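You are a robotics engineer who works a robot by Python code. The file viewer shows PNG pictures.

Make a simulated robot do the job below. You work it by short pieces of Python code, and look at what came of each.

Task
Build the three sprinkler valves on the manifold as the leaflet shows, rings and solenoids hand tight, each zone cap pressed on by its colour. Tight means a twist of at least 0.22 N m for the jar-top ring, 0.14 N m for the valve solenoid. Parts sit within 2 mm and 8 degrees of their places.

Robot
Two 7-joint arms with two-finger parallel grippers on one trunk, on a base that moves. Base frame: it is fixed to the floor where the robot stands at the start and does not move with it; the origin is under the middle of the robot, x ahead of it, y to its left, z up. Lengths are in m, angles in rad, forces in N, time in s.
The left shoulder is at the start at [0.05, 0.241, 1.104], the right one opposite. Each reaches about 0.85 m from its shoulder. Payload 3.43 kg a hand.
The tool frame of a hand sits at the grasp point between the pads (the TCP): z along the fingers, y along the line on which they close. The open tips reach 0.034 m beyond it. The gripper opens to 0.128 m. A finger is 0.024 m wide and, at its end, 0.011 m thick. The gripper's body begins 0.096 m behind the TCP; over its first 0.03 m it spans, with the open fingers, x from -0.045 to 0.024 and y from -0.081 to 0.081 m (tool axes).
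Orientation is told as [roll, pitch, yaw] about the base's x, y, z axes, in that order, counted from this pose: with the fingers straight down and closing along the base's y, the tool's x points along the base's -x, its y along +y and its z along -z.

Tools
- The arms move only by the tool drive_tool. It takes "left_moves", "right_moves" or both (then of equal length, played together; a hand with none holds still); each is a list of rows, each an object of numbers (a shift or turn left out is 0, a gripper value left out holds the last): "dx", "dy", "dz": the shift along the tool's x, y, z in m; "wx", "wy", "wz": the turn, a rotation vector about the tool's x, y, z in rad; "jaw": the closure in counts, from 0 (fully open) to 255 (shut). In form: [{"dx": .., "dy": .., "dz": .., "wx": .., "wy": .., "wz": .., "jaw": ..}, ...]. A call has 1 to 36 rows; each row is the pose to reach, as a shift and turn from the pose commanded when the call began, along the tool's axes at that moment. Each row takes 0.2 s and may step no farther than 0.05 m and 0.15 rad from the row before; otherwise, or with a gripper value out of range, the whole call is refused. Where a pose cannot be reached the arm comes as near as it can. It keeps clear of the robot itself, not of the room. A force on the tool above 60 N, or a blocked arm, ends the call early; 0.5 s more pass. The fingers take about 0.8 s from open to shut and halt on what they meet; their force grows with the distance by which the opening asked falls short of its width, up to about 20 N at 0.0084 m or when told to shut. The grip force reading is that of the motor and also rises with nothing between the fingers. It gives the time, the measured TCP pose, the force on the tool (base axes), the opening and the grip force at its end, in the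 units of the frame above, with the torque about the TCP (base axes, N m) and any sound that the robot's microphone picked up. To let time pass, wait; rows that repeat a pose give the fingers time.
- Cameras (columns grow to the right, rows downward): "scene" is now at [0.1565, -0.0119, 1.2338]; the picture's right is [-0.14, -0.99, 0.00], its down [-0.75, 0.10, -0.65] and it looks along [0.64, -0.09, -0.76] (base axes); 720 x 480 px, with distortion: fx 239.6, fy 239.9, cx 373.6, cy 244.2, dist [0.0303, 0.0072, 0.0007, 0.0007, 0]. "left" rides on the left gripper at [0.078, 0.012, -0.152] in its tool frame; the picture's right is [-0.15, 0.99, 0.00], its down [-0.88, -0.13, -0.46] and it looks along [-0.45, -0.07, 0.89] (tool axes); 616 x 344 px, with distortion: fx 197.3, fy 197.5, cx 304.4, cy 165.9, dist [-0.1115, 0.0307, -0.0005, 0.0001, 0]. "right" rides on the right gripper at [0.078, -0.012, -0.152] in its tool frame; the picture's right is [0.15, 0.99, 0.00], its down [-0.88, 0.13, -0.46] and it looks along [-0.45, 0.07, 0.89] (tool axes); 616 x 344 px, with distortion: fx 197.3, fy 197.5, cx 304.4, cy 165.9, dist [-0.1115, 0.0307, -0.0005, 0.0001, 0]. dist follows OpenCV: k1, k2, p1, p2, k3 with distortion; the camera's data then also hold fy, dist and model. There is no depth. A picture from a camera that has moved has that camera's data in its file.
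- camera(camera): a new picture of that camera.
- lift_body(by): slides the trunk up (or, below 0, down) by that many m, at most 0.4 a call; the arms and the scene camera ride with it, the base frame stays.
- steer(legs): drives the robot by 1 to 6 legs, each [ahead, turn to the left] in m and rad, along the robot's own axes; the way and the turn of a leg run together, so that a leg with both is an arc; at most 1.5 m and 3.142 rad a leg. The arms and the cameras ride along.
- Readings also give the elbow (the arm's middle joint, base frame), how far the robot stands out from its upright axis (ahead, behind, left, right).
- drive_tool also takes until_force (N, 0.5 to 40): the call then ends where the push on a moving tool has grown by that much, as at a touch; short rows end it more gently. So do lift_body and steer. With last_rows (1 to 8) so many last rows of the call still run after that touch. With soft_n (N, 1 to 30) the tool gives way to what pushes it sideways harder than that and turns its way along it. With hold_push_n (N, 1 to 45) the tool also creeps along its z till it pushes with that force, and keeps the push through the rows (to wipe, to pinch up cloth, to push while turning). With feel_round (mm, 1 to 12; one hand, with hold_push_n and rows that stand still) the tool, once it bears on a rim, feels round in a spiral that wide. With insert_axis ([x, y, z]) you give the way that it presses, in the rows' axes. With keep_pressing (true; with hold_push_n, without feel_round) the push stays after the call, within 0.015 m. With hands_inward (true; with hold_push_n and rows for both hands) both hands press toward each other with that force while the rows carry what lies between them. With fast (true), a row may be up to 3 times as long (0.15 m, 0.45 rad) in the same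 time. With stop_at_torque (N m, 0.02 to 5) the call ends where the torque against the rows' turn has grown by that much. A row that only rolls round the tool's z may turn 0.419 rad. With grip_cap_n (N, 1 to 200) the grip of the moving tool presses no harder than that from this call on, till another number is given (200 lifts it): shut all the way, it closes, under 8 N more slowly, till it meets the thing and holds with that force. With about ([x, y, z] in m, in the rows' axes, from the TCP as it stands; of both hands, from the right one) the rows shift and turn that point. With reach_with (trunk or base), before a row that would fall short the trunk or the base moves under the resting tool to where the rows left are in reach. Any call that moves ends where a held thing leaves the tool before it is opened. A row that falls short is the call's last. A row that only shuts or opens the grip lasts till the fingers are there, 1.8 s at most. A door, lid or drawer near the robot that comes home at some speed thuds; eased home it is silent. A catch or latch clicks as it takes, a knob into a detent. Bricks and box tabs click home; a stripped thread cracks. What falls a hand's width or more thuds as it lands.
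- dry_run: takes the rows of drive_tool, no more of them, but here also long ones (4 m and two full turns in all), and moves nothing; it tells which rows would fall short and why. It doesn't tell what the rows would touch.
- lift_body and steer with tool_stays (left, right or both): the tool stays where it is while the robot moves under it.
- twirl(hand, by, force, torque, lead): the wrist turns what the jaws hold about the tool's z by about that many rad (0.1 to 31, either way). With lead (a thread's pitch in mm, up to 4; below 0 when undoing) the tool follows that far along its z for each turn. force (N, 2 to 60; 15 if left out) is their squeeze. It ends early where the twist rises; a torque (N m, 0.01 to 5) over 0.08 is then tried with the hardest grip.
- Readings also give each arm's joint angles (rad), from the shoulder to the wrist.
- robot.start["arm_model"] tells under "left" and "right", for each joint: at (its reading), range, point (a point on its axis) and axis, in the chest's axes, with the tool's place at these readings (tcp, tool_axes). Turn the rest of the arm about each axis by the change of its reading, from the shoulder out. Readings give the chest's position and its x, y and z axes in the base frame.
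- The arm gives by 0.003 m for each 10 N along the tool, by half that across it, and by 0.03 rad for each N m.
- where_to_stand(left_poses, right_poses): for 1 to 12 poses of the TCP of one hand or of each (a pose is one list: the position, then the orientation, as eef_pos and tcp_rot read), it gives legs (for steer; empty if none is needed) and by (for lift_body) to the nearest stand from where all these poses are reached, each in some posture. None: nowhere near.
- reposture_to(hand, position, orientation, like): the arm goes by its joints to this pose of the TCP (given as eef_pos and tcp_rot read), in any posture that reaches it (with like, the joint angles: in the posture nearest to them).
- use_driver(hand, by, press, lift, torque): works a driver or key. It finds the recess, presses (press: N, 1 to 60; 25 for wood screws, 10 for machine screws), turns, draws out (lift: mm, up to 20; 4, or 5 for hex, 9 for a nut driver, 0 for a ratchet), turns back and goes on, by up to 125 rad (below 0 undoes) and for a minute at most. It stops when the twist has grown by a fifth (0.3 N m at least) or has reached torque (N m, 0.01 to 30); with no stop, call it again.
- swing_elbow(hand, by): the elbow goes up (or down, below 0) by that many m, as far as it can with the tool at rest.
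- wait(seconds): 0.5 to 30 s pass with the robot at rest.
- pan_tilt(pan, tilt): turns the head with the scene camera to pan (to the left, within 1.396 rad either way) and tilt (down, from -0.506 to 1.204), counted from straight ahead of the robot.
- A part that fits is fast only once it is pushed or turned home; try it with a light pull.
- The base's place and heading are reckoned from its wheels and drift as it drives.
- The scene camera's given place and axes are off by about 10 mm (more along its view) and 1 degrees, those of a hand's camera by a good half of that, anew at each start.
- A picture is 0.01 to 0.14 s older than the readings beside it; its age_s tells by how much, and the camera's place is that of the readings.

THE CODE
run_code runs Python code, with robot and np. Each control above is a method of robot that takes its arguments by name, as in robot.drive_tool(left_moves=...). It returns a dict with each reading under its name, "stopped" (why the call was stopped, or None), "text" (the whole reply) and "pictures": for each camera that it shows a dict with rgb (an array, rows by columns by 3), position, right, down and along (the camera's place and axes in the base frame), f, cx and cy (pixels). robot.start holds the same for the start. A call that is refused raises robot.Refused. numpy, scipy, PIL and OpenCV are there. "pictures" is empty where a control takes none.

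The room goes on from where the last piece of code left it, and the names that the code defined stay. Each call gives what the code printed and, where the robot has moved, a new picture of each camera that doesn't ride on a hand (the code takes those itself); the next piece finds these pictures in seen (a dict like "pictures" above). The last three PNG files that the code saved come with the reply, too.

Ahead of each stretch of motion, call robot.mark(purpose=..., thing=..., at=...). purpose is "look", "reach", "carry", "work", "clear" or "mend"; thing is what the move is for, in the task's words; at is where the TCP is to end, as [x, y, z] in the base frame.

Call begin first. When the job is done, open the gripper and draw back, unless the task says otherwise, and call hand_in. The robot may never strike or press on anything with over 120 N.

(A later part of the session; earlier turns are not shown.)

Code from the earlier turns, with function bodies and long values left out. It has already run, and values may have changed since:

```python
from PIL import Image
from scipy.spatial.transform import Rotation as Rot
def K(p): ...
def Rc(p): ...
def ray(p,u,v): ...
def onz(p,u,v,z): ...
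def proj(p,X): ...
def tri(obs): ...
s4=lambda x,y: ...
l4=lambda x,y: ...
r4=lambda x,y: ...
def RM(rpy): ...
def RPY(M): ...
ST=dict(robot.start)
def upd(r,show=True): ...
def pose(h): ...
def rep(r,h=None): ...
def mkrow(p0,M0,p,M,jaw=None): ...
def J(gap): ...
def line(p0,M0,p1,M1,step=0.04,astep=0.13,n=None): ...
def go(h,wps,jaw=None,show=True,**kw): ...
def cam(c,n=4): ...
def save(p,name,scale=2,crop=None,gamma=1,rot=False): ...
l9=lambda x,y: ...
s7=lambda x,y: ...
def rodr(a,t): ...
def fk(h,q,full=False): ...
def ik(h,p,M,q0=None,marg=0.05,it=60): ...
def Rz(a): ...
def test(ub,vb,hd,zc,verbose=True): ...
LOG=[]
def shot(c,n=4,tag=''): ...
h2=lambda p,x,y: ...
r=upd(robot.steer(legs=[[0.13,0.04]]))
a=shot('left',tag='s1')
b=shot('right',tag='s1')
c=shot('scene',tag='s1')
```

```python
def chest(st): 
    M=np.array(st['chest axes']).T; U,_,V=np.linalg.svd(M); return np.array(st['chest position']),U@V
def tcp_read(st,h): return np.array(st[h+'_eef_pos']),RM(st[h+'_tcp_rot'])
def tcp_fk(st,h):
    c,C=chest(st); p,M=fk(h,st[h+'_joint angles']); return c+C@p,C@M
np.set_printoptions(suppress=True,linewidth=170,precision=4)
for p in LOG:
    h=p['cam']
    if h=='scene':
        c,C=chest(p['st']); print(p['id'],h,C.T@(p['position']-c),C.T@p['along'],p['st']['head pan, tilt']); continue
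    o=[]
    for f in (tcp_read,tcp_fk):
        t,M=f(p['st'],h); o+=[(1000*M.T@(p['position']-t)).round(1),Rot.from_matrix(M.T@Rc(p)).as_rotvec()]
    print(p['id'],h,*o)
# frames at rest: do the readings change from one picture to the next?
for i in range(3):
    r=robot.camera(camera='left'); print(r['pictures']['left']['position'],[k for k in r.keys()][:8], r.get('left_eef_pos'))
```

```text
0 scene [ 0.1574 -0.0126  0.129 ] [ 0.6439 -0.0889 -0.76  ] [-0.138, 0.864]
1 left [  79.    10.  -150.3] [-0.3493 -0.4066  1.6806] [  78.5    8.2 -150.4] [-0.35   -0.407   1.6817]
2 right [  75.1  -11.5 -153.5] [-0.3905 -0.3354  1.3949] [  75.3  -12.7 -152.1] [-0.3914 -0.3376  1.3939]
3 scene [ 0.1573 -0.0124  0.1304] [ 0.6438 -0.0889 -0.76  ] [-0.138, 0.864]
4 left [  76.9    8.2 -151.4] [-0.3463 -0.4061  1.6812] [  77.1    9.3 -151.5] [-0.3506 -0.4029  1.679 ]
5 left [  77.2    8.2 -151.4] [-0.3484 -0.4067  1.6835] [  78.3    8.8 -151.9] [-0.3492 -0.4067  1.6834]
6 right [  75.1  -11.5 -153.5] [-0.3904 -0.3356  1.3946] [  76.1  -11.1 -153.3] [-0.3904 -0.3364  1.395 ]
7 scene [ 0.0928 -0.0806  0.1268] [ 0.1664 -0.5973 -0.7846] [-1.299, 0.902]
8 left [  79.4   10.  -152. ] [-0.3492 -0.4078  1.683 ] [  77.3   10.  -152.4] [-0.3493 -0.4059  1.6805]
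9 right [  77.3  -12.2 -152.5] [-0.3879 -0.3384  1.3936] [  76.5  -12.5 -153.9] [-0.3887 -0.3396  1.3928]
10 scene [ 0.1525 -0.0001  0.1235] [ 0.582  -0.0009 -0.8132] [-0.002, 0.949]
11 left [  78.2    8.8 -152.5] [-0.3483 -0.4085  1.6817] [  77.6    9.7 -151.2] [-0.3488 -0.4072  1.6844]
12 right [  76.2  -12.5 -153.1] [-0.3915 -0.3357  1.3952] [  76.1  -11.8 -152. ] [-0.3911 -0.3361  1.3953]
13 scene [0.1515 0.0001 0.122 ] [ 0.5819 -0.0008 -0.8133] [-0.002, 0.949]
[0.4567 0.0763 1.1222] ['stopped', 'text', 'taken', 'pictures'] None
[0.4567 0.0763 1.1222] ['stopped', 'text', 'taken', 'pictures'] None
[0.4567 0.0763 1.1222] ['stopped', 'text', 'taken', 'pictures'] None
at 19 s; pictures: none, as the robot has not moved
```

```python
lib=r'''
import numpy as np, cv2
from scipy.spatial.transform import Rotation as Rot
from scipy.optimize import least_squares
from scipy.ndimage import map_coordinates, gaussian_filter
def rv(w): return cv2.Rodrigues(np.asarray(w,float))[0]
def rvi(M): return Rot.from_matrix(M).as_rotvec()
def pcam(p,Y):
    Y=np.asarray(Y,float); z=np.maximum(Y[...,2],1e-4); x=Y[...,0]/z; y=Y[...,1]/z; k1,k2,p1,p2,k3=p['dist']; r2=x*x+y*y
    s=1+k1*r2+k2*r2*r2
    return np.stack([p['f']*(x*s+2*p1*x*y+p2*(r2+2*x*x))+p['cx'],p['fy']*(y*s+p1*(r2+2*y*y)+2*p2*x*y)+p['cy']],-1)
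def sample(img,uv,order=1):
    u=uv[...,0].astype(np.float32); v=uv[...,1].astype(np.float32)
    if img.ndim==2: return map_coordinates(img,[v,u],order=order,mode='nearest')
    return np.stack([map_coordinates(img[...,c],[v,u],order=order,mode='nearest') for c in range(3)],-1)
'''
exec(lib)
E={c:np.zeros(6) for c in('scene','left','right')}   # mount error: t(3), rotvec(3) in camera axes
SO={'stand0':np.zeros(3),'mid':np.zeros(3)}
def cpose(p,e=None,so=None,d=None):
    e=E[p['cam']] if e is None else e
    if 'G' not in p: p['G']=Rc(p)
    G=p['G']; t=np.array(p['position'])+G@e[:3]; M=G@rv(e[3:])
    d=p.get('d') if d is None else d
    if d is not None: t=t+d[:3]; M=rv(d[3:])@M
    if p['tag'] in SO:
        s=SO[p['tag']] if so is None else so; Z=Rz(s[2]); t=Z@t+[s[0],s[1],0]; M=Z@M
    return t,M
def PJ(p,X):
    t,M=cpose(p); return pcam(p,(np.asarray(X,float)-t)@M)
def ray(p,u,v):
    x=cv2.undistortPointsIter(np.array([[[u,v]]],float),K(p),np.array(p['dist'],float),None,None,(3,100,1e-9))[0,0]
    t,M=cpose(p); d=M@np.array([x[0],x[1],1]); return t,d/np.linalg.norm(d)
proj=lambda p,X:PJ(p,np.atleast_2d(X))
def ortho(p,c,half,res,order=1,hy=None):
    n=int(round(half/res)); m=n if hy is None else int(round(hy/res))
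    gx=-np.arange(-n,n+1)*res; gy=-np.arange(-m,m+1)*res
    X=np.zeros((2*n+1,2*m+1,3)); X[...,0]=gx[:,None];X[...,1]=gy[None,:]; X+=c
    uv=PJ(p,X); return sample(p['rgb'].astype(np.float32),uv,order).astype(np.float32),uv
ims=[]
for i in (11,12,13,8,9,10,1,2,5,3):
    o,_=ortho(LOG[i],np.array([0.58,-0.1,0.712]),0.2,0.0016,hy=0.5); o=np.clip(o,0,255).astype(np.uint8).copy(); cv2.putText(o,str(i),(5,20),0,0.7,(255,0,0),2); ims.append(o)
Image.fromarray(np.vstack([np.hstack(ims[k:k+2]) for k in range(0,10,2)])).save('o.png')
```

```text
at 19 s; pictures: o.png
```

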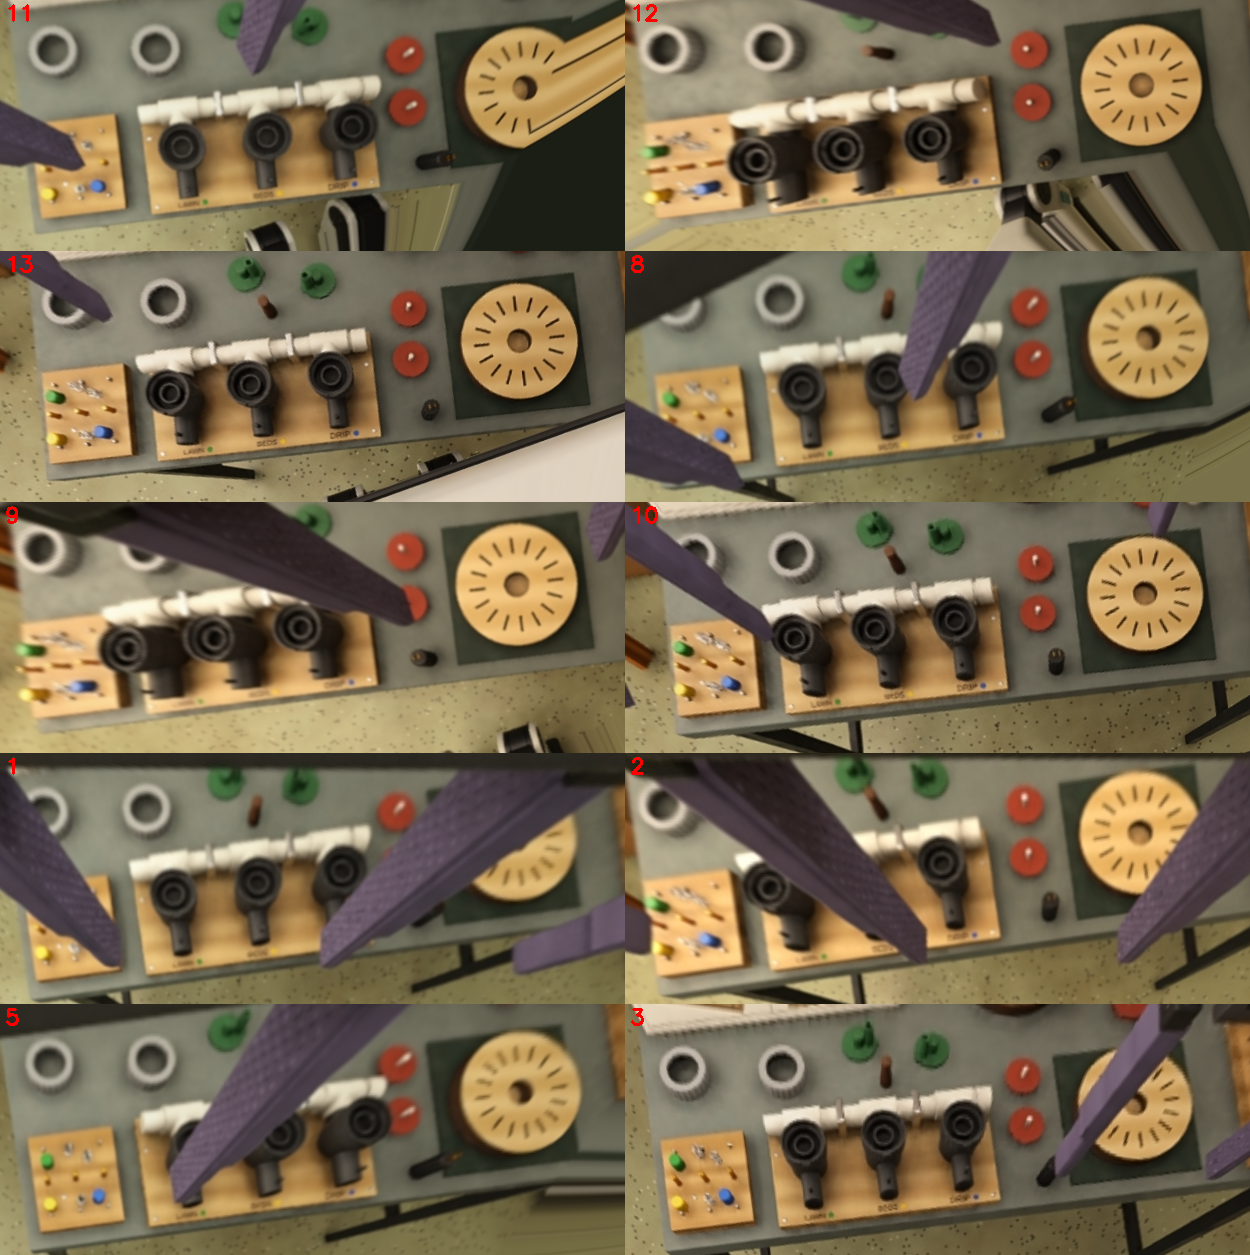

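```python
sc={11:2.5,12:2.5,13:2,8:2,9:2,1:2.5,2:2.5,5:2.5,4:2.5,10:1}
man={'gdot':{11:(755,167),12:(1320,294),13:(504,657),8:(617,262),1:(805,349),2:(1072,410),5:(549,353),0:(574,679),4:(329,18),9:(1003,335)},
'bdot':{11:(442,97),12:(1117,176),13:(723,715),8:(394,221),9:(853,271),2:(825,409),5:(326,388),0:(941,593),10:(359.5,294.5),4:(249,184)},
'sFL':{11:(853,194),13:(439,639),8:(686,276),1:(887,327),2:(1144,412),5:(632,342),0:(444,709)},
'sFR':{11:(404,90),12:(1088,161),13:(752,722),8:(368,218),9:(833,263),2:(795,409),0:(981,583)},
'sRL':{11:(814,326),8:(661,361),1:(906,429),5:(660,449),0:(437,563),4:(565,51)},
'sRR':{12:(1013,289),13:(774,617),2:(790,506)},
'mRL':{11:(289,335),12:(808,348),13:(904,558),8:(287,368),9:(640,384),2:(667,579),5:(316,567),0:(1022,338)},
'mFL':{12:(927,87),13:(892,757),8:(253,200),9:(716,219),2:(648,408),11:(225,55)},
'mFR':{13:(1156,835),8:(16,153),9:(513,144),10:(536.5,330.5)},
'tRR':{11:(887,370),13:(452,523),5:(737,460),8:(712,385),12:(1313,461)}}
PT={};OBS={}
for n,d in man.items():
    for i,xy in d.items():
        uv=np.array(s4(*xy)[1:]) if i==0 else np.array(xy)/sc[i]-0.5
        OBS[(n,i)]=(uv,0.5)
    PT[n]=tri([(LOG[i],*OBS[(n,i)][0]) for i in d])[0]
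EXTRA=[]
from scipy.sparse import lil_matrix
def BA(verbose=True,sd=(0.0003,0.0006),fixE=False):
    pts=[n for n in PT if sum(1 for k in OBS if k[0]==n)>=2]; obs=[k for k in OBS if k[0] in pts]
    ids=sorted({k[1] for k in obs}); cams=['scene','left','right']; sts=list(SO)
    oS=18;oD=oS+3*len(sts);oP=oD+6*len(ids); pi={n:j for j,n in enumerate(pts)}
    x0=np.r_[np.concatenate([E[c] for c in cams]),np.concatenate([SO[s] for s in sts]),np.concatenate([LOG[i].get('d',np.zeros(6)) for i in ids]),np.concatenate([PT[n] for n in pts])]
    by={i:[k for k in obs if k[1]==i] for i in ids}
    arr={i:(np.array([pi[k[0]] for k in by[i]]),np.array([OBS[k][0] for k in by[i]]),np.array([OBS[k][1] for k in by[i]])[:,None]) for i in ids}
    fl=[pi[n] for n in pts if n.startswith('fl')]
    def res(x):
        X=x[oP:].reshape(-1,3); r=[]
        for j,i in enumerate(ids):
            p=LOG[i]; ci=cams.index(p['cam']); so=x[oS+3*sts.index(p['tag']):][:3] if p['tag'] in SO else None
            t,M=cpose(p,x[6*ci:6*ci+6],so,x[oD+6*j:oD+6*j+6]); a,uv,s=arr[i]
            r.append(((pcam(p,(X[a]-t)@M)-uv)/s).ravel())
        r.append(x[:18]/np.array([.008]*3+[.015]*3+([.004]*3+[.008]*3)*2))
        r.append(x[oS:oD]/0.03); r.append((x[oD:oP].reshape(-1,6)/np.array([sd[0]]*3+[sd[1]]*3)).ravel())
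        r.append(X[fl,2]/0.002)
        for f in EXTRA: r.append(f({c:x[6*k:6*k+6] for k,c in enumerate(cams)}))
        return np.concatenate(r)
    m=len(res(x0)); sp=lil_matrix((m,len(x0)),dtype=int); k=0
    for j,i in enumerate(ids):
        p=LOG[i]; ci=cams.index(p['cam']); n=2*len(by[i])
        sp[k:k+n,6*ci:6*ci+6]=1; sp[k:k+n,oD+6*j:oD+6*j+6]=1
        if p['tag'] in SO: a=oS+3*sts.index(p['tag']); sp[k:k+n,a:a+3]=1
        for q,a in enumerate(arr[i][0]): sp[k+2*q:k+2*q+2,oP+3*a:oP+3*a+3]=1
        k+=n
    nobs=k
    for j in range(oP): sp[k+j,j]=1
    k+=oP
    for j,a in enumerate(fl): sp[k+j,oP+3*a+2]=1
    k+=len(fl); sp[k:,:18]=1
    from scipy.optimize._numdiff import approx_derivative, group_columns
    sp=sp.tocsr(); grp=group_columns(sp); x=x0.copy()
    for it in range(8):
        r=res(x); Jm=approx_derivative(res,x,method='2-point',abs_step=1e-6,sparsity=(sp,grp)).tocsr()
        w=np.ones(m); e=np.linalg.norm(r[:nobs].reshape(-1,2),axis=1); w[:nobs]=np.repeat(1/(1+(e/2.0)**2) if it>1 else 1/np.sqrt(1+(e/3)**2),2)
        Jw=Jm.multiply(w[:,None]).tocsr(); H=(Jm.T@Jw).toarray()+1e-3*np.eye(len(x)); dx=-np.linalg.solve(H,Jw.T@r); x+=dx
    r=res(x); C=np.linalg.inv(H); sg=np.sqrt(np.diag(C))
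    for k,c in enumerate(cams): E[c]=x[6*k:6*k+6].copy()
    for k,s in enumerate(sts): SO[s]=x[oS+3*k:oS+3*k+3].copy()
    for j,i in enumerate(ids): LOG[i]['d']=x[oD+6*j:oD+6*j+6].copy()
    for n in pts: PT[n]=x[oP+3*pi[n]:][:3].copy()
    if verbose:
        for k,c in enumerate(cams): print(c,(E[c]*1000).round(1),'+-',(sg[6*k:6*k+6]*1000).round(1))
        print({s:(v*1000).round(1) for s,v in SO.items()})
        print('rms px',{i:(len(by[i]),round(float(np.median([np.linalg.norm(PJ(LOG[i],PT[k[0]])-OBS[k][0]) for k in by[i]])),2)) for i in ids})
BA()
for n in PT: print(n,PT[n])
```

```text
scene [-7.2  1.9 -2.  17.5 -4.2 -6.9] +- [3.1 2.9 2.2 4.8 4.4 3.4]
left [-0.5  3.7  9.2 -3.3  1.4  1.4] +- [2.7 1.8 1.6 3.8 3.3 3. ]
right [ 5.3 -2.   9.3  2.  -0.7  3.5] +- [2.8 2.4 1.7 4.4 3.8 3.3]
{'stand0': array([ 11.3,   4.3, -18. ]), 'mid': array([ 2. ,  3.4, -3. ])}
rms px {0: (6, 0.16), 1: (3, 0.41), 2: (7, 0.32), 4: (3, 0.36), 5: (6, 0.26), 8: (9, 0.11), 9: (6, 0.4), 10: (2, 0.36), 11: (8, 0.27), 12: (7, 0.22), 13: (9, 0.34)}
gdot [0.465  0.075  0.7133]
bdot [ 0.4934 -0.1604  0.7114]
sFL [0.4569 0.1506 0.7133]
sFR [ 0.4976 -0.1883  0.7115]
sRL [0.5639 0.1633 0.7138]
sRR [ 0.6055 -0.1756  0.712 ]
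mRL [ 0.7371 -0.2979  0.7006]
mFL [ 0.5197 -0.324   0.6991]
mFR [ 0.5463 -0.5431  0.6974]
tRR [0.5765 0.2363 0.7169]
at 19 s; pictures: none, as the robot has not moved
```

```python
def nominal(h):
    ts=[];ws=[];M0=None
    for p in LOG:
        if p['cam']!=h: continue
        for f in (tcp_read,tcp_fk):
            t,M=f(p['st'],h); N=M.T@Rc(p); M0=N if M0 is None else M0
            ts.append(M.T@(p['position']-t)); ws.append(rvi(M0.T@N))
            if f is tcp_read and len(LOG)>40: break
    return np.mean(ts,0),M0@rv(np.mean(ws,0))
NOM={h:nominal(h) for h in('left','right')}
def camtool(h,e=None):
    e=E[h] if e is None else e; t,M=NOM[h]; return t+M@e[:3],M@rv(e[3:])
def PT_(p,X,e=None):
    t,M=camtool(p['cam'],e); return pcam(p,(np.asarray(X,float)-t)@M)
def view(p,cen,half,scale,marks=(),lines=(),gamma=0.8,hy=None):
    hy=hy or half
    u0,v0=int(round(cen[0]-half)),int(round(cen[1]-hy))
    a=255*(np.clip(p['rgb'],0,255)/255.)**gamma
    Mx=np.array([[1/scale,0,u0+0.5/scale-0.5],[0,1/scale,v0+0.5/scale-0.5]])
    im=cv2.warpAffine(a.astype(np.float32),Mx,(int(2*half*scale),int(2*hy*scale)),flags=cv2.INTER_CUBIC|cv2.WARP_INVERSE_MAP)
    im=np.clip(im,0,255).astype(np.uint8).copy()
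    f=lambda uv:((np.array(uv)-[u0,v0]+0.5)*scale-0.5)
    cols=[(255,0,0),(0,255,255),(255,255,0),(0,255,0),(255,0,255),(255,255,255)]
    for k,l in enumerate(lines): cv2.polylines(im,[(f(l)*16).round().astype(np.int32)],False,cols[k%6],1,cv2.LINE_AA,4)
    for m in marks: cv2.circle(im,tuple((f(m)*16).round().astype(int)),32,(255,0,0),-1,cv2.LINE_AA,4)
    for u in range((u0//10+1)*10,u0+2*half,10):
        x=int(f((u,0))[0]); cv2.line(im,(x,0),(x,6),(255,255,255),1)
        if scale>=5 or u%20==0: cv2.putText(im,str(u),(x-12,18),0,0.4,(255,255,255),1)
    for v in range((v0//10+1)*10,v0+2*hy,10):
        y=int(f((0,v))[1]); cv2.line(im,(0,y),(6,y),(255,255,255),1)
        if scale>=5 or v%20==0: cv2.putText(im,str(v),(8,y+4),0,0.4,(255,255,255),1)
    return im
def put(im,n='v.png'): Image.fromarray(im).save(n)
def fingerlines(p,gap):
    Ls=[]
    for s in(-1,1):
        y=s*gap/2; yo=s*(gap/2+0.011)
        Ls.append(PT_(p,[[-.012,y,0.0],[-.012,y,.034],[.012,y,.034],[.012,y,0.0],[.012,y,.034],[.012,yo,.034],[.012,yo,0.0]]))
    return Ls
ims=[]
for i in (11,12):
    p=LOG[i]; Ls=fingerlines(p,0.1283)
    ims.append(np.hstack([view(p,l[2],30,10,lines=Ls) for l in Ls]))
put(np.vstack(ims))
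print({h:(NOM[h][0],camtool(h)[0]) for h in NOM})
```

```text
{'left': (array([ 0.0779,  0.0091, -0.1515]), array([ 0.0706,  0.0075, -0.145 ])), 'right': (array([ 0.076, -0.012, -0.153]), array([ 0.0743, -0.0064, -0.1438]))}
at 19 s; pictures: v.png
```

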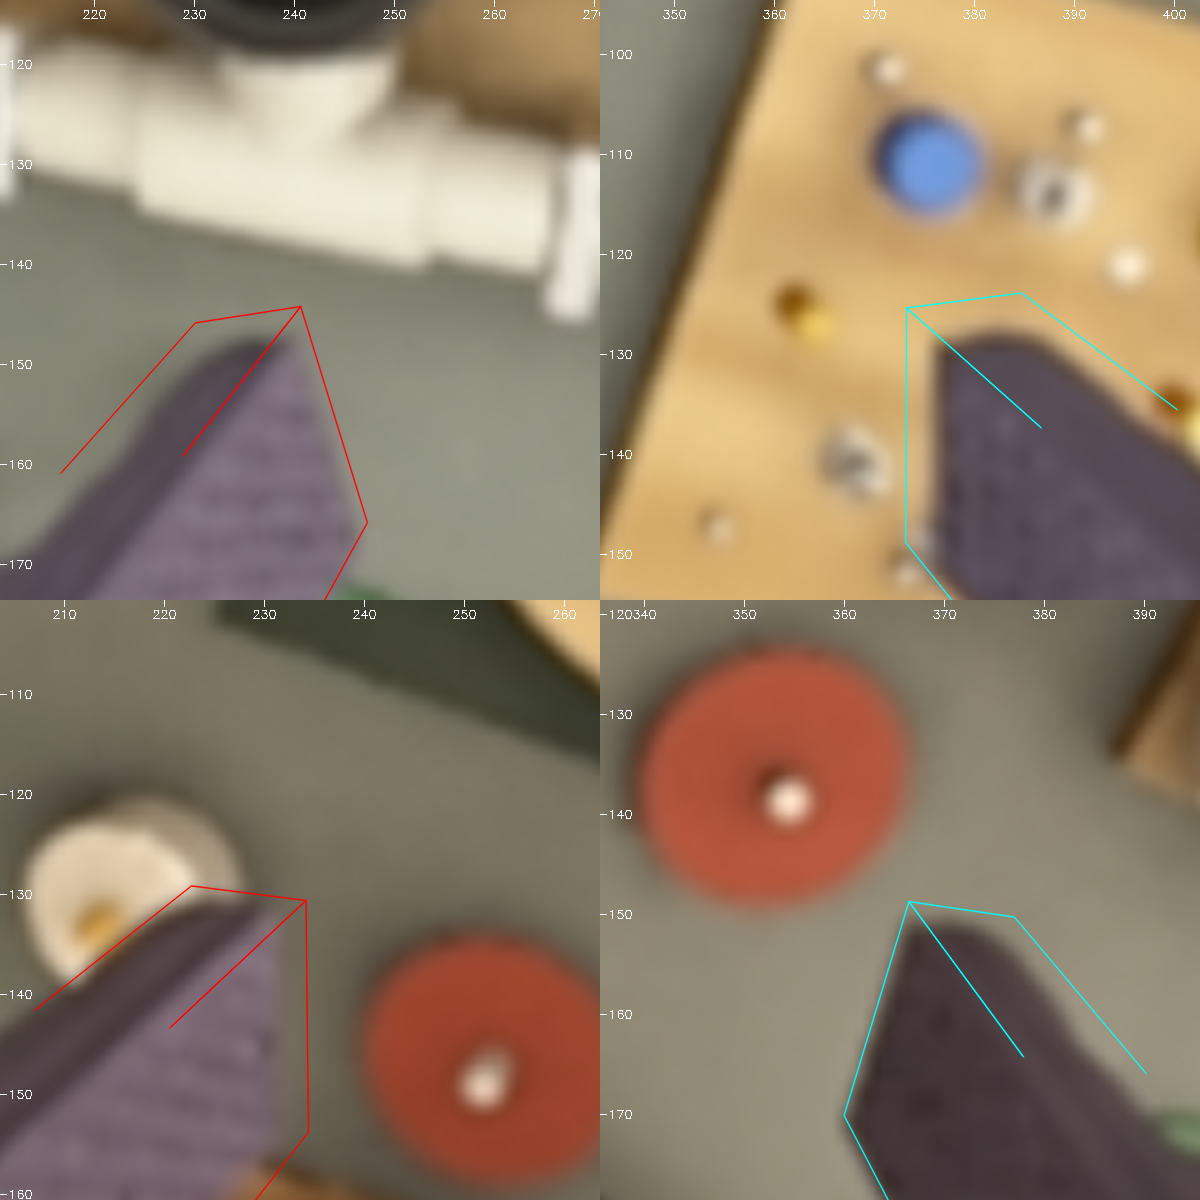

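```python
def handmask(p):
    if 'mask' in p: return p['mask']
    H,W=p['rgb'].shape[:2]; m=np.zeros((H,W),np.uint8)
    if p['cam']!='scene':
        g=p['st'][p['cam']+'_finger_gap']
        if p['cam']=='left': poly=[(84,305),(135,244),(300,232),(498,208),(582,264),(616,344),(50,344)]
        else: poly=[(20,278),(102,213),(300,240),(472,253),(520,318),(545,344),(0,344),(0,295)]
        cv2.fillPoly(m,[np.array(poly,np.int32)],1)
        for s in(-1,1):
            X=[[x,s*(g/2+y),z] for x in(-.014,.014) for y,z in((-.001,.036),(.013,.036),(.018,0),(-.001,-.095),(.024,-.095))]
            cv2.fillConvexPoly(m,cv2.convexHull(PT_(p,X).astype(np.int32)),1)
        m=cv2.dilate(m,np.ones((5,5),np.uint8))
    m[:2]=1;m[-2:]=1;m[:,:2]=1;m[:,-2:]=1
    p['mask']=m; return m
def prep(o,sig):
    g=np.log(o+25); g=cv2.GaussianBlur(g,(0,0),sig); return g-cv2.GaussianBlur(g,(0,0),sig*6)
REF={}
def visible(p,uv,X):
    t,M=cpose(p); Y=(X-t)@M
    if Y[2]<0.03 or np.hypot(Y[0],Y[1])/Y[2]>1.75: return False
    H,W=p['rgb'].shape[:2]
    if uv[...,0].min()<0 or uv[...,1].min()<0 or uv[...,0].max()>W-1 or uv[...,1].max()>H-1: return False
    return not handmask(p)[uv[...,1].astype(int),uv[...,0].astype(int)].any()
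def addref(n,i,X,half,res,hy=None,sig=1.2):
    p=LOG[i]; X=np.array(X,float); hy=hy or half
    o,uv=ortho(p,X,half+12*res,res,3,hy+12*res)
    if not visible(p,uv[12:-12,12:-12],X): return False
    REF[n]=dict(i=i,half=half,hy=hy,res=res,sig=sig); PT[n]=X; OBS[(n,i)]=(PJ(p,X),0.2); REF[n]['uv']=PJ(p,X); return True
def match(n,i,search=6,thr=0.75):
    f=REF[n]; p=LOG[i]; res=f['res']; X=PT[n]
    if i==f['i']: return 1
    o,uv=ortho(p,X,f['half']+(search+6)*res,res,1,f['hy']+(search+6)*res); k=search+6
    if not visible(p,uv[k:-k,k:-k],X): return 0
    pr=LOG[f['i']]; Xr=onz(pr,*f['uv'],X[2]); ro,ruv=ortho(pr,Xr,f['half']+12*res,res,1,f['hy']+12*res)
    px=lambda uv:1/np.sqrt(abs(np.cross(uv[-1,0]-uv[0,0],uv[0,-1]-uv[0,0]))/(uv.shape[0]-1)/(uv.shape[1]-1))
    a,b=px(uv),px(ruv); s=max(a,b,1.2)*0.9
    bl=lambda im,own:cv2.GaussianBlur(im,(0,0),max(0.3,np.sqrt(max(s*s-(0.8*own)**2,0.1))))
    gq=np.log(bl(o,a)+25)[6:-6,6:-6]; gr=np.log(bl(ro,b)+25)[12:-12,12:-12]
    c=cv2.matchTemplate(gq,gr,cv2.TM_CCOEFF_NORMED); j,l=np.unravel_index(c.argmax(),c.shape)
    if c.max()<thr or min(j,l)==0 or j==c.shape[0]-1 or l==c.shape[1]-1: OBS.pop((n,i),None); return 0
    gj=(c[j+1,l]-c[j-1,l])/2; gl=(c[j,l+1]-c[j,l-1])/2
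    Hh=np.array([[c[j+1,l]+c[j-1,l]-2*c[j,l],(c[j+1,l+1]+c[j-1,l-1]-c[j+1,l-1]-c[j-1,l+1])/4],[0,c[j,l+1]+c[j,l-1]-2*c[j,l]]]); Hh[1,0]=Hh[0,1]
    d=-np.linalg.solve(Hh,[gj,gl])
    if np.abs(d).max()>1: OBS.pop((n,i),None); return 0
    sh=(np.array([j,l])+d-search)*res
    OBS[(n,i)]=(PJ(p,X-[sh[0],sh[1],0]),0.25); return c.max()
import warnings; warnings.filterwarnings('ignore')
e1=np.array([np.cos(0.118),np.sin(0.118),0]); e2=np.array([-np.sin(0.118),np.cos(0.118),0])
old=dict(PT)
addref('LAWN',11,old['gdot']+e2*0.018+e1*0.0,0.009,0.0007,0.026)
addref('BEDS',11,(old['gdot']+old['bdot'])/2+e2*0.018,0.009,0.0007,0.026)
addref('DRIP',11,old['bdot']+e2*0.016,0.009,0.0007,0.026)
for n in('sFL','sFR','sRL'): addref('p'+n,11,old[n],0.006,0.0006)
addref('psRR',12,old['sRR'],0.006,0.0006); addref('ptRR',11,old['tRR'],0.007,0.0006)
for n in('mRL','mFL'): addref('p'+n,12,old[n],0.014,0.0008)
addref('pmFR',9,old['mFR'],0.014,0.0008); addref('pmRR',12,onz(LOG[12],565/2.5,256/2.5,0.70),0.014,0.0008)
dc,_=tri([(LOG[12],732/2.5-.5,173/2.5-.5),(LOG[13],1013/2-.5,666/2-.5),(LOG[8],168/2-.5,281/2-.5)]); print('disc',dc)
for k in range(4): addref('disc%d'%k,12,dc+0.057*np.array([np.cos(k*np.pi/2),np.sin(k*np.pi/2),0]),0.02,0.001)
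k=0
for x in np.arange(0.1,0.75,0.13):
    for y in np.arange(-1.0,1.2,0.13):
        X=np.array([x,y,0.])
        for i in (1,5,2,8,9,11):
            p=LOG[i]; o,uv=ortho(p,X,0.06,0.004); m=o.reshape(-1,3); 
            if visible(p,uv,X) and np.percentile(m[:,1]-m[:,2],3)>22 and np.percentile(m[:,1]-m[:,0],3)>-14 and np.percentile(m[:,1],3)>70:
                addref('fl%d'%k,i,X,0.06,0.003); k+=1; break
print(k,'floor patches')
for n in man:
    for i in man[n]: OBS[(n,i)]=(OBS[(n,i)][0],0.7)
for rnd in range(2):
    for n in REF:
        for i in range(len(LOG)):
            if i not in(7,): match(n,i,thr=0.7)
    BA()
for n in PT:
    if not n.startswith('fl'): print(n,PT[n],sum(1 for k in OBS if k[0]==n))
```

```text
disc [ 0.6419 -0.4206  0.7161]
69 floor patches
scene [ -8.4   3.5  -2.   21.3  -2.  -12.7] +- [2.  1.  1.3 0.9 1.5 1.8]
left [-0.9  3.7 10.1 -0.  -0.9 -2. ] +- [2.2 1.  1.2 0.9 1.1 2. ]
right [ 7.6 -1.9  9.9  3.1 -2.9  1.6] +- [1.9 1.1 1.  0.9 1.2 2. ]
{'stand0': array([ 12. ,   3.5, -18.8]), 'mid': array([ 2.6,  2.3, -1.2])}
rms px {0: (58, 0.11), 1: (62, 0.07), 2: (67, 0.07), 3: (52, 0.09), 4: (7, 0.25), 5: (78, 0.09), 6: (61, 0.06), 8: (58, 0.09), 9: (43, 0.2), 10: (49, 0.12), 11: (37, 0.09), 12: (19, 0.11), 13: (40, 0.16)}
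scene [ -8.4   3.5  -2.1  21.4  -2.4 -13.4] +- [2.  1.  1.2 0.9 1.2 1.3]
left [-0.7  3.5  9.9 -0.2 -0.7 -2.8] +- [2.2 0.9 1.1 0.9 1.  1.4]
right [ 7.7 -1.7  9.9  3.  -2.6  0.8] +- [1.9 1.1 0.9 0.9 1.  1.5]
{'stand0': array([ 11.9,   3.4, -18.8]), 'mid': array([ 2.6,  2.2, -1.2])}
rms px {0: (58, 0.11), 1: (62, 0.06), 2: (67, 0.07), 3: (53, 0.08), 4: (13, 0.24), 5: (78, 0.08), 6: (61, 0.06), 8: (58, 0.09), 9: (43, 0.21), 10: (50, 0.13), 11: (36, 0.08), 12: (20, 0.15), 13: (40, 0.16)}
gdot [0.4645 0.0729 0.7137] 10
bdot [ 0.4935 -0.1615  0.7132] 10
sFL [0.4563 0.1481 0.7137] 7
sFR [ 0.4979 -0.1892  0.7138] 7
sRL [0.5628 0.1611 0.7139] 6
sRR [ 0.6053 -0.1761  0.7132] 3
mRL [ 0.7362 -0.2972  0.7034] 8
mFL [ 0.5201 -0.3239  0.7021] 6
mFR [ 0.5475 -0.541   0.7024] 4
tRR [0.5754 0.2341 0.7164] 5
LAWN [0.4624 0.0903 0.7136] 10
BEDS [ 0.4769 -0.0266  0.7133] 10
DRIP [ 0.4915 -0.1455  0.7134] 11
psFL [0.4559 0.1483 0.7137] 11
psFR [ 0.4986 -0.1898  0.713 ] 12
psRL [0.5621 0.1616 0.7136] 7
psRR [ 0.6048 -0.1764  0.7132] 5
ptRR [0.5734 0.2336 0.7191] 8
pmRL [ 0.7367 -0.2972  0.702 ] 8
pmFL [ 0.5201 -0.3241  0.702 ] 11
pmFR [ 0.5468 -0.5402  0.7021] 7
pmRR [ 0.7627 -0.5123  0.7036] 6
disc0 [ 0.6977 -0.4194  0.7206] 10
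disc1 [ 0.6412 -0.3633  0.7205] 10
disc2 [ 0.5851 -0.4197  0.7203] 9
disc3 [ 0.6414 -0.476   0.7206] 9
at 19 s; pictures: none, as the robot has not moved
```

```python
def flines(p,gap,w=0.0105,zt=0.034):
    return [PT_(p,[[-w,s*gap/2,0.0],[-w,s*gap/2,zt],[w,s*gap/2,zt],[w,s*gap/2,0.0]]) for s in(-1,1)]
rowsI=[]
for ii in ((5,8),(2,9)):
    ims=[]
    for s in (0,1):
        for i in ii:
            p=LOG[i]; Ls=flines(p,0.1283); ims.append(view(p,Ls[s][1:3].mean(0)+[0,5],18,11,gamma=0.6,hy=26,marks=Ls[s][1:3]))
    rowsI.append(np.hstack(ims))
put(np.vstack(rowsI))
for i in (5,2): print(flines(LOG[i],0.1283))
```

```text
[array([[237.3587, 182.6901],
       [247.3487, 165.0546],
       [241.5938, 146.0804],
       [229.882 , 161.2176]]), array([[386.6864, 163.8842],
       [374.0993, 148.4197],
       [374.262 , 127.8239],
       [387.7677, 140.1651]])]
[array([[219.0257, 167.959 ],
       [232.1664, 152.0452],
       [231.8841, 131.7253],
       [217.7635, 144.6387]]), array([[367.8287, 187.0647],
       [358.5513, 168.8785],
       [364.2049, 150.0759],
       [375.1492, 165.8398]])]
at 19 s; pictures: v.png
```

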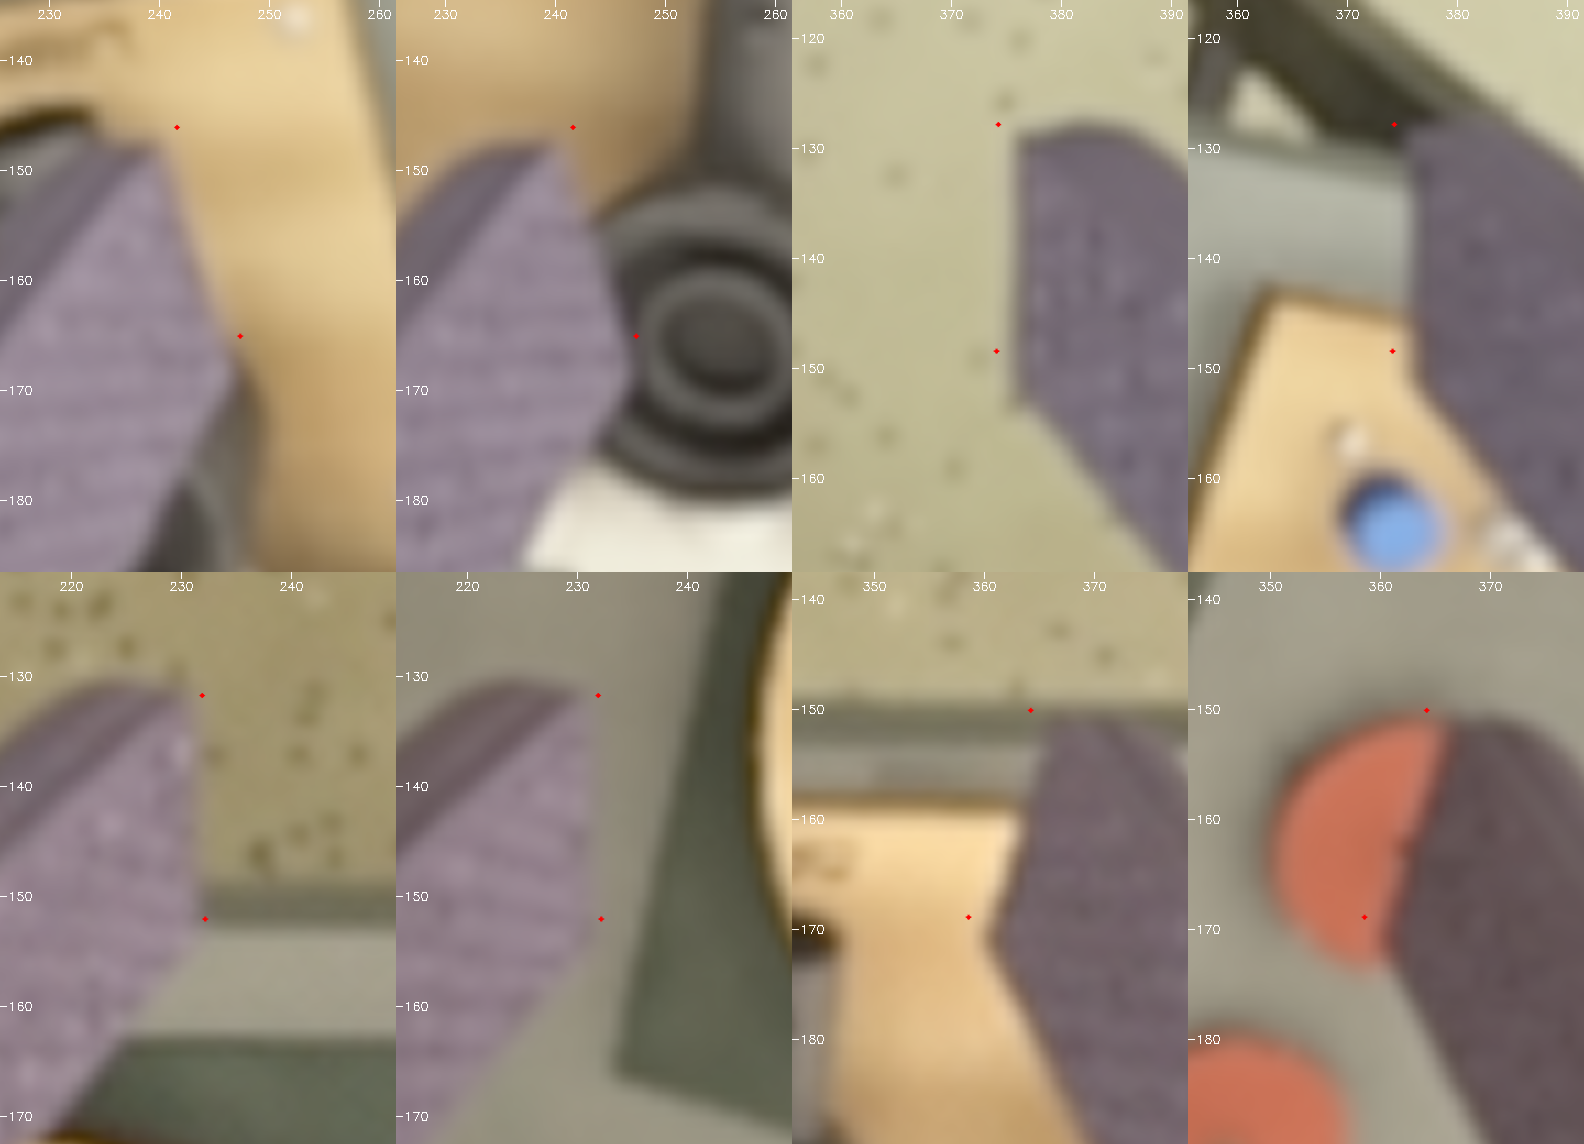

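```python
FC={'left':[(0.1284,[(240.2,146.8),(247.2,168.8),(375.9,128.3),(375.6,152.6)])],'right':[(0.1282,[(231.2,130.4),(231.9,154.0),(366.3,150.0),(360.0,171.3)])]}
def und(p,uv): 
    x=cv2.undistortPointsIter(np.array(uv,float).reshape(-1,1,2),K(p),np.array(p['dist'],float),None,None,(3,100,1e-9))[:,0]; return np.c_[x,np.ones(len(x))]
def fcorn(h,e,g,uv):
    t,M=camtool(h,e); d=und(LOG[11],uv)@M.T; y=np.array([-1,-1,1,1])*g/2
    return t+d*((y-t[1])/d[:,1])[:,None]
def fres(Es):
    r=[]
    for h in FC:
        g,uv=FC[h][0]; X=fcorn(h,Es[h],g,uv)
        r+=[X[:,0].mean()/0.0007,(X[:2,2].mean()-X[2:,2].mean())/0.0015]
    return np.array(r)
EXTRA[:]=[fres]
BA()
for h in FC: print(h,fcorn(h,E[h],*FC[h][0]),camtool(h)[0])
def circ(c,r,n=72,a0=0,a1=2*np.pi):
    a=np.linspace(a0,a1,n); return np.array(c)+r*np.c_[np.cos(a),np.sin(a),0*a]
def chan(p,ch):
    a=p['rgb']
    if callable(ch): return ch(a)
    return {'gray':lambda:a.mean(2),'red':lambda:a[...,0]-a[...,1],'green':lambda:a[...,1]-(a[...,0]+a[...,2])/2,'blue':lambda:a[...,2],'log':lambda:60*np.log(a.mean(2)+10),'wood':lambda:a[...,0]-a[...,2]}[ch]()
def edges(p,c,r,ch,sign,rng=3,n=72,mask=True,arc=None,tool=False):
    """sign=+1: value rises outward"""
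    a=np.linspace(0,2*np.pi,n,endpoint=False) if arc is None else np.linspace(arc[0],arc[1],n)
    pj=(lambda X:PT_(p,X)) if tool else (lambda X:PJ(p,X))
    X=np.array(c)+r*np.c_[np.cos(a),np.sin(a),0*a]; uv=pj(X); tg=pj(np.array(c)+r*np.c_[np.cos(a+.01),np.sin(a+.01),0*a])-uv
    nr=np.c_[tg[:,1],-tg[:,0]]; nr/=np.linalg.norm(nr,axis=1)[:,None]; nr*=np.sign(((uv-pj(np.array(c)))*nr).sum(1))[:,None]
    s=np.arange(-rng-0.6,rng+0.61,0.2); g=chan(p,ch); pr=sample(g,uv[:,None]+s[None,:,None]*nr[:,None],3)
    dv=sign*(pr[:,5:]-pr[:,:-5]); sm=(s[5:]+s[:-5])/2; out=[]; hm=handmask(p); H,W=hm.shape
    for k in range(len(a)):
        j=dv[k].argmax()
        if j==0 or j==len(sm)-1 or dv[k,j]<2: continue
        o=sm[j]+0.2*0.5*(dv[k,j-1]-dv[k,j+1])/(dv[k,j-1]-2*dv[k,j]+dv[k,j+1]-1e-9); q=uv[k]+o*nr[k]
        if not(0<=q[0]<W and 0<=q[1]<H) or (mask and hm[int(q[1]),int(q[0])]): continue
        out.append((a[k],*q,*nr[k],dv[k,j]))
    return np.array(out).reshape(-1,6)
def fitc(ps,c,r,ch,sign,fix='',rng=(3,1.5,1.2),verbose=True,arc=None,tool=False,mask=True):
    x=np.r_[c,r].astype(float); free=[0,1]+([2] if 'z' not in fix else [])+([3] if 'r' not in fix else [])
    for rg in rng:
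        ed=[edges(p,x[:3],x[3],ch,sign,rg,arc=(arc(p) if callable(arc) else arc),tool=tool,mask=mask) for p in ps]
        def res(y):
            z=x.copy(); z[free]=y; o=[]
            for p,e in zip(ps,ed):
                if len(e)==0: continue
                X=z[:3]+z[3]*np.c_[np.cos(e[:,0]),np.sin(e[:,0]),0*e[:,0]]
                o.append((((PT_(p,X) if tool else PJ(p,X))-e[:,1:3])*e[:,3:5]).sum(1))
            return np.concatenate(o)
        s=least_squares(res,x[free],loss='cauchy',f_scale=0.25,x_scale=0.001); x[free]=s.x
    if verbose: print('circle',(x*1000).round(2),'n',[len(e) for e in ed],'med',np.median(np.abs(s.fun)).round(2))
    return x
for n,xy in dict(red1=((936,256),(840,634)),red2=((884,343),(853,569)),red3=((633,368),(1020,531))).items():
    X,_=tri([(LOG[12],xy[0][0]/2.5-.5,xy[0][1]/2.5-.5),(LOG[13],xy[1][0]/2-.5,xy[1][1]/2-.5),]); X=onz(LOG[12],xy[0][0]/2.5-.5,xy[0][1]/2.5-.5,0.706)
    globals()[n]=fitc([LOG[i] for i in (11,12,13,8)],X,0.027,'red',-1)
V={}
for n,xy in {1:((762,292),(1326,398)),2:((599,255),(1226,349)),3:((436,219),(1120,293))}.items():
    V[n],e=tri([(LOG[11],xy[0][0]/2.5-.5,xy[0][1]/2.5-.5),(LOG[12],xy[1][0]/2.5-.5,xy[1][1]/2.5-.5)]); print(n,V[n],e)
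put(np.vstack([np.hstack([view(LOG[i],PJ(LOG[i],V[3])+[0,-5],36,7,gamma=0.5) for i in (11,12,13)]),np.hstack([view(LOG[i],PJ(LOG[i],red1[:3]),21,12,lines=[PJ(LOG[i],circ(red1[:3],red1[3]))]) for i in (11,12,13)])]))
```

```text
scene [ -7.6   3.7  -2.3  21.3  -3.2 -14.2] +- [0.5 0.6 0.6 0.9 0.9 1. ]
left [-1.2  3.1  9.7 -0.1 -0.1 -3.7] +- [0.3 0.6 0.6 0.9 0.8 1.1]
right [ 6.9 -1.6 10.   3.2 -1.9 -0. ] +- [0.3 0.6 0.6 0.9 0.8 1.1]
{'stand0': array([ 11.9,   3.1, -18.8]), 'mid': array([ 2.6,  2. , -1.2])}
rms px {0: (58, 0.11), 1: (62, 0.06), 2: (67, 0.07), 3: (53, 0.08), 4: (13, 0.26), 5: (78, 0.08), 6: (61, 0.06), 8: (58, 0.09), 9: (43, 0.22), 10: (50, 0.12), 11: (36, 0.08), 12: (20, 0.15), 13: (40, 0.16)}
left [[ 0.0119 -0.0642  0.0295]
 [-0.0124 -0.0642  0.0301]
 [ 0.0117  0.0642  0.0302]
 [-0.0128  0.0642  0.0301]] [ 0.071   0.0069 -0.1443]
right [[ 0.0129 -0.0641  0.0301]
 [-0.0115 -0.0641  0.0311]
 [ 0.0121  0.0641  0.0304]
 [-0.011   0.0641  0.0298]] [ 0.0739 -0.0047 -0.1433]
circle [ 616.31 -248.27  708.58   29.13] n [72, 72, 72, 72] med 0.07
circle [ 698.95 -243.56  708.43   29.08] n [72, 71, 72, 72] med 0.09
circle [ 825.43 -424.34  708.8    29.2 ] n [72, 72, 72, 72] med 0.12
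1 [0.5381 0.1046 0.7644] [array([ 0. , -1.1]), array([-0.4,  0.8])]
2 [ 0.5536 -0.0122  0.761 ] [array([-0. , -0.8]), array([-0.3,  0.6])]
3 [ 0.5676 -0.1292  0.762 ] [array([-0. , -0.1]), array([-0. ,  0.1])]
at 19 s; pictures: v.png
```

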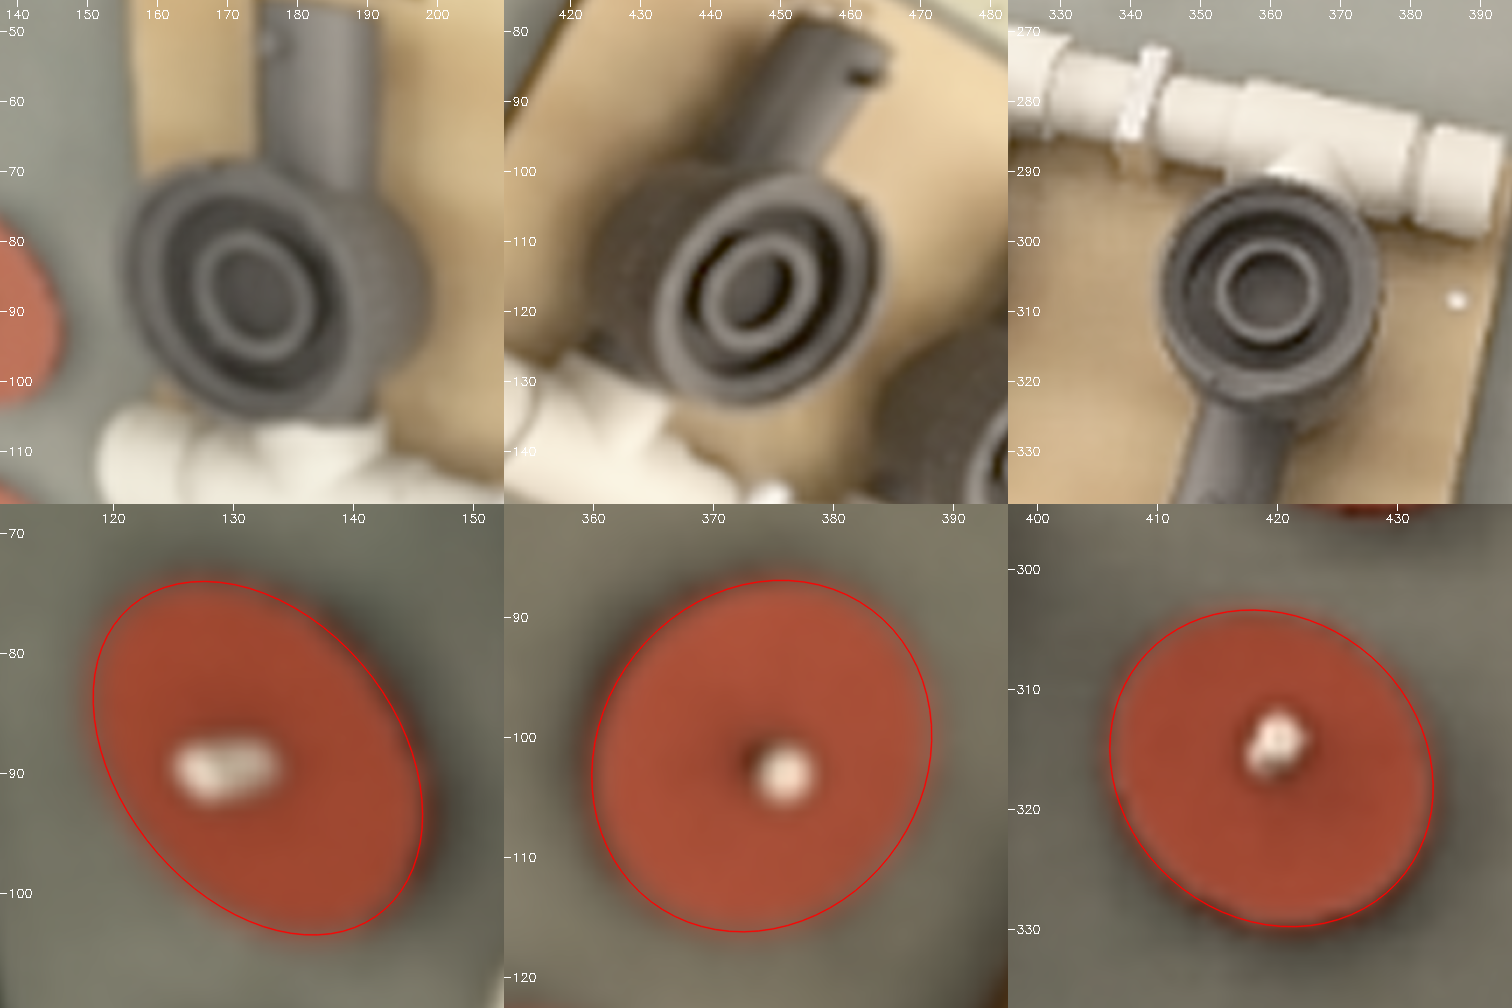

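```python
def tpose(p):
    h=p['cam']; t,M=NOM[h]; G=p['G'] if 'G' in p else Rc(p); Rt=G@M.T; return np.array(p['position'])-Rt@t,Rt
def tp(h):
    p=robot.camera(camera=h)['pictures'][h]; p['cam']=h; return tpose(p)
def smooth(h,via,M1=None,jaw=None,step=0.04,astep=0.12,rad=0.04,rspan=(0,1),jat=0.0,start=None,ease=True):
    p0,M0=start or tp(h); M1=M0 if M1 is None else M1
    Pn=[p0]+[np.array(v,float) for v in via]; pts=[p0]
    for k in range(1,len(Pn)-1):
        a,b,c=Pn[k-1],Pn[k],Pn[k+1]; la=np.linalg.norm(b-a); lc=np.linalg.norm(c-b)
        s=b+(a-b)/la*min(rad,la*(0.5 if k>1 else 0.7)); e=b+(c-b)/lc*min(rad,lc*(0.5 if k<len(Pn)-2 else 0.7))
        pts+=[(1-t)**2*s+2*t*(1-t)*b+t*t*e for t in np.linspace(0,1,12)]
    pts.append(Pn[-1]); pts=np.array(pts); cs=np.r_[0,np.cumsum(np.linalg.norm(np.diff(pts,axis=0),axis=1)+1e-9)]; Lh=cs[-1]
    w=M1 if np.ndim(M1)==1 else rvi(M0.T@M1)
    fr=np.linspace(0,1,400); rf=np.clip((fr-rspan[0])/(rspan[1]-rspan[0]),0,1)
    st=step*np.ones(399)
    if ease: st=np.minimum(step,0.012+np.minimum(fr[1:]*Lh*0.9,(1-fr[1:])*Lh*0.55))
    cost=np.r_[0,np.cumsum(np.maximum(np.diff(fr)*Lh/st,np.diff(rf)*np.linalg.norm(w)/astep))]; n=max(1,int(np.ceil(cost[-1])))
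    f=np.interp(np.arange(1,n+1)/n*cost[-1],cost,fr); rows=[]
    for x in f:
        pos=np.array([np.interp(x*Lh,cs,pts[:,k]) for k in range(3)])
        rows.append(mkrow(p0,M0,pos,M0@rv(w*np.interp(x,fr,rf)),jaw if (jaw is not None and x>=jat) else None))
    return rows
def run(h,rows,dry=True,show=True,**kw):
    if dry:
        t=robot.dry_run(**{h+'_moves':rows})['text']
        if not t.startswith('every row'): print('DRY:',t); raise Exception('not in reach')
    r=upd(robot.drive_tool(**{h+'_moves':rows},**kw))
    if show:
        rep(r,h); p,M=tp(h); print('  tcp',(p*1000).round(1),RPY(M).round(4),'rows',len(rows))
    return r
def YM(yaw,tilt=0): return RM((0,-tilt,yaw))
robot.mark(purpose='reach',thing='diaphragm',at=[0.825,-0.424,0.745])
rows=smooth('right',[(0.825,-0.424,0.90),(0.825,-0.424,0.795)],YM(-0.8),jaw=J(0.036),rspan=(0,0.75))
r=run('right',rows)
b=shot('right',tag='s1'); print(b['id'])
put(view(b,(304,140),150,4.5,hy=115,lines=[PJ(b,circ(red3[:3],red3[3]))]+flines(b,ST['right_finger_gap'],0.012,0.034)))
```

```text
t 22.3 stopped: None
  right [0.8246, -0.4246, 0.7973] [-0.001, -0.002, -0.796] F [-0.3, 0.5, 0.0] T [0.02, 0.03, -0.02] gap 0.0359 gf 0.1 q [1.218, 1.019, -1.318, 1.684, -1.758, 1.543, -1.344]
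  > right joints allow a turn about the tool's z of: [4.363, -1.571]
  tcp [ 824.4 -423.5  797. ] [-0.0007  0.002  -0.8   ] rows 13
14
at 22 s; pictures: scene, v.png
```

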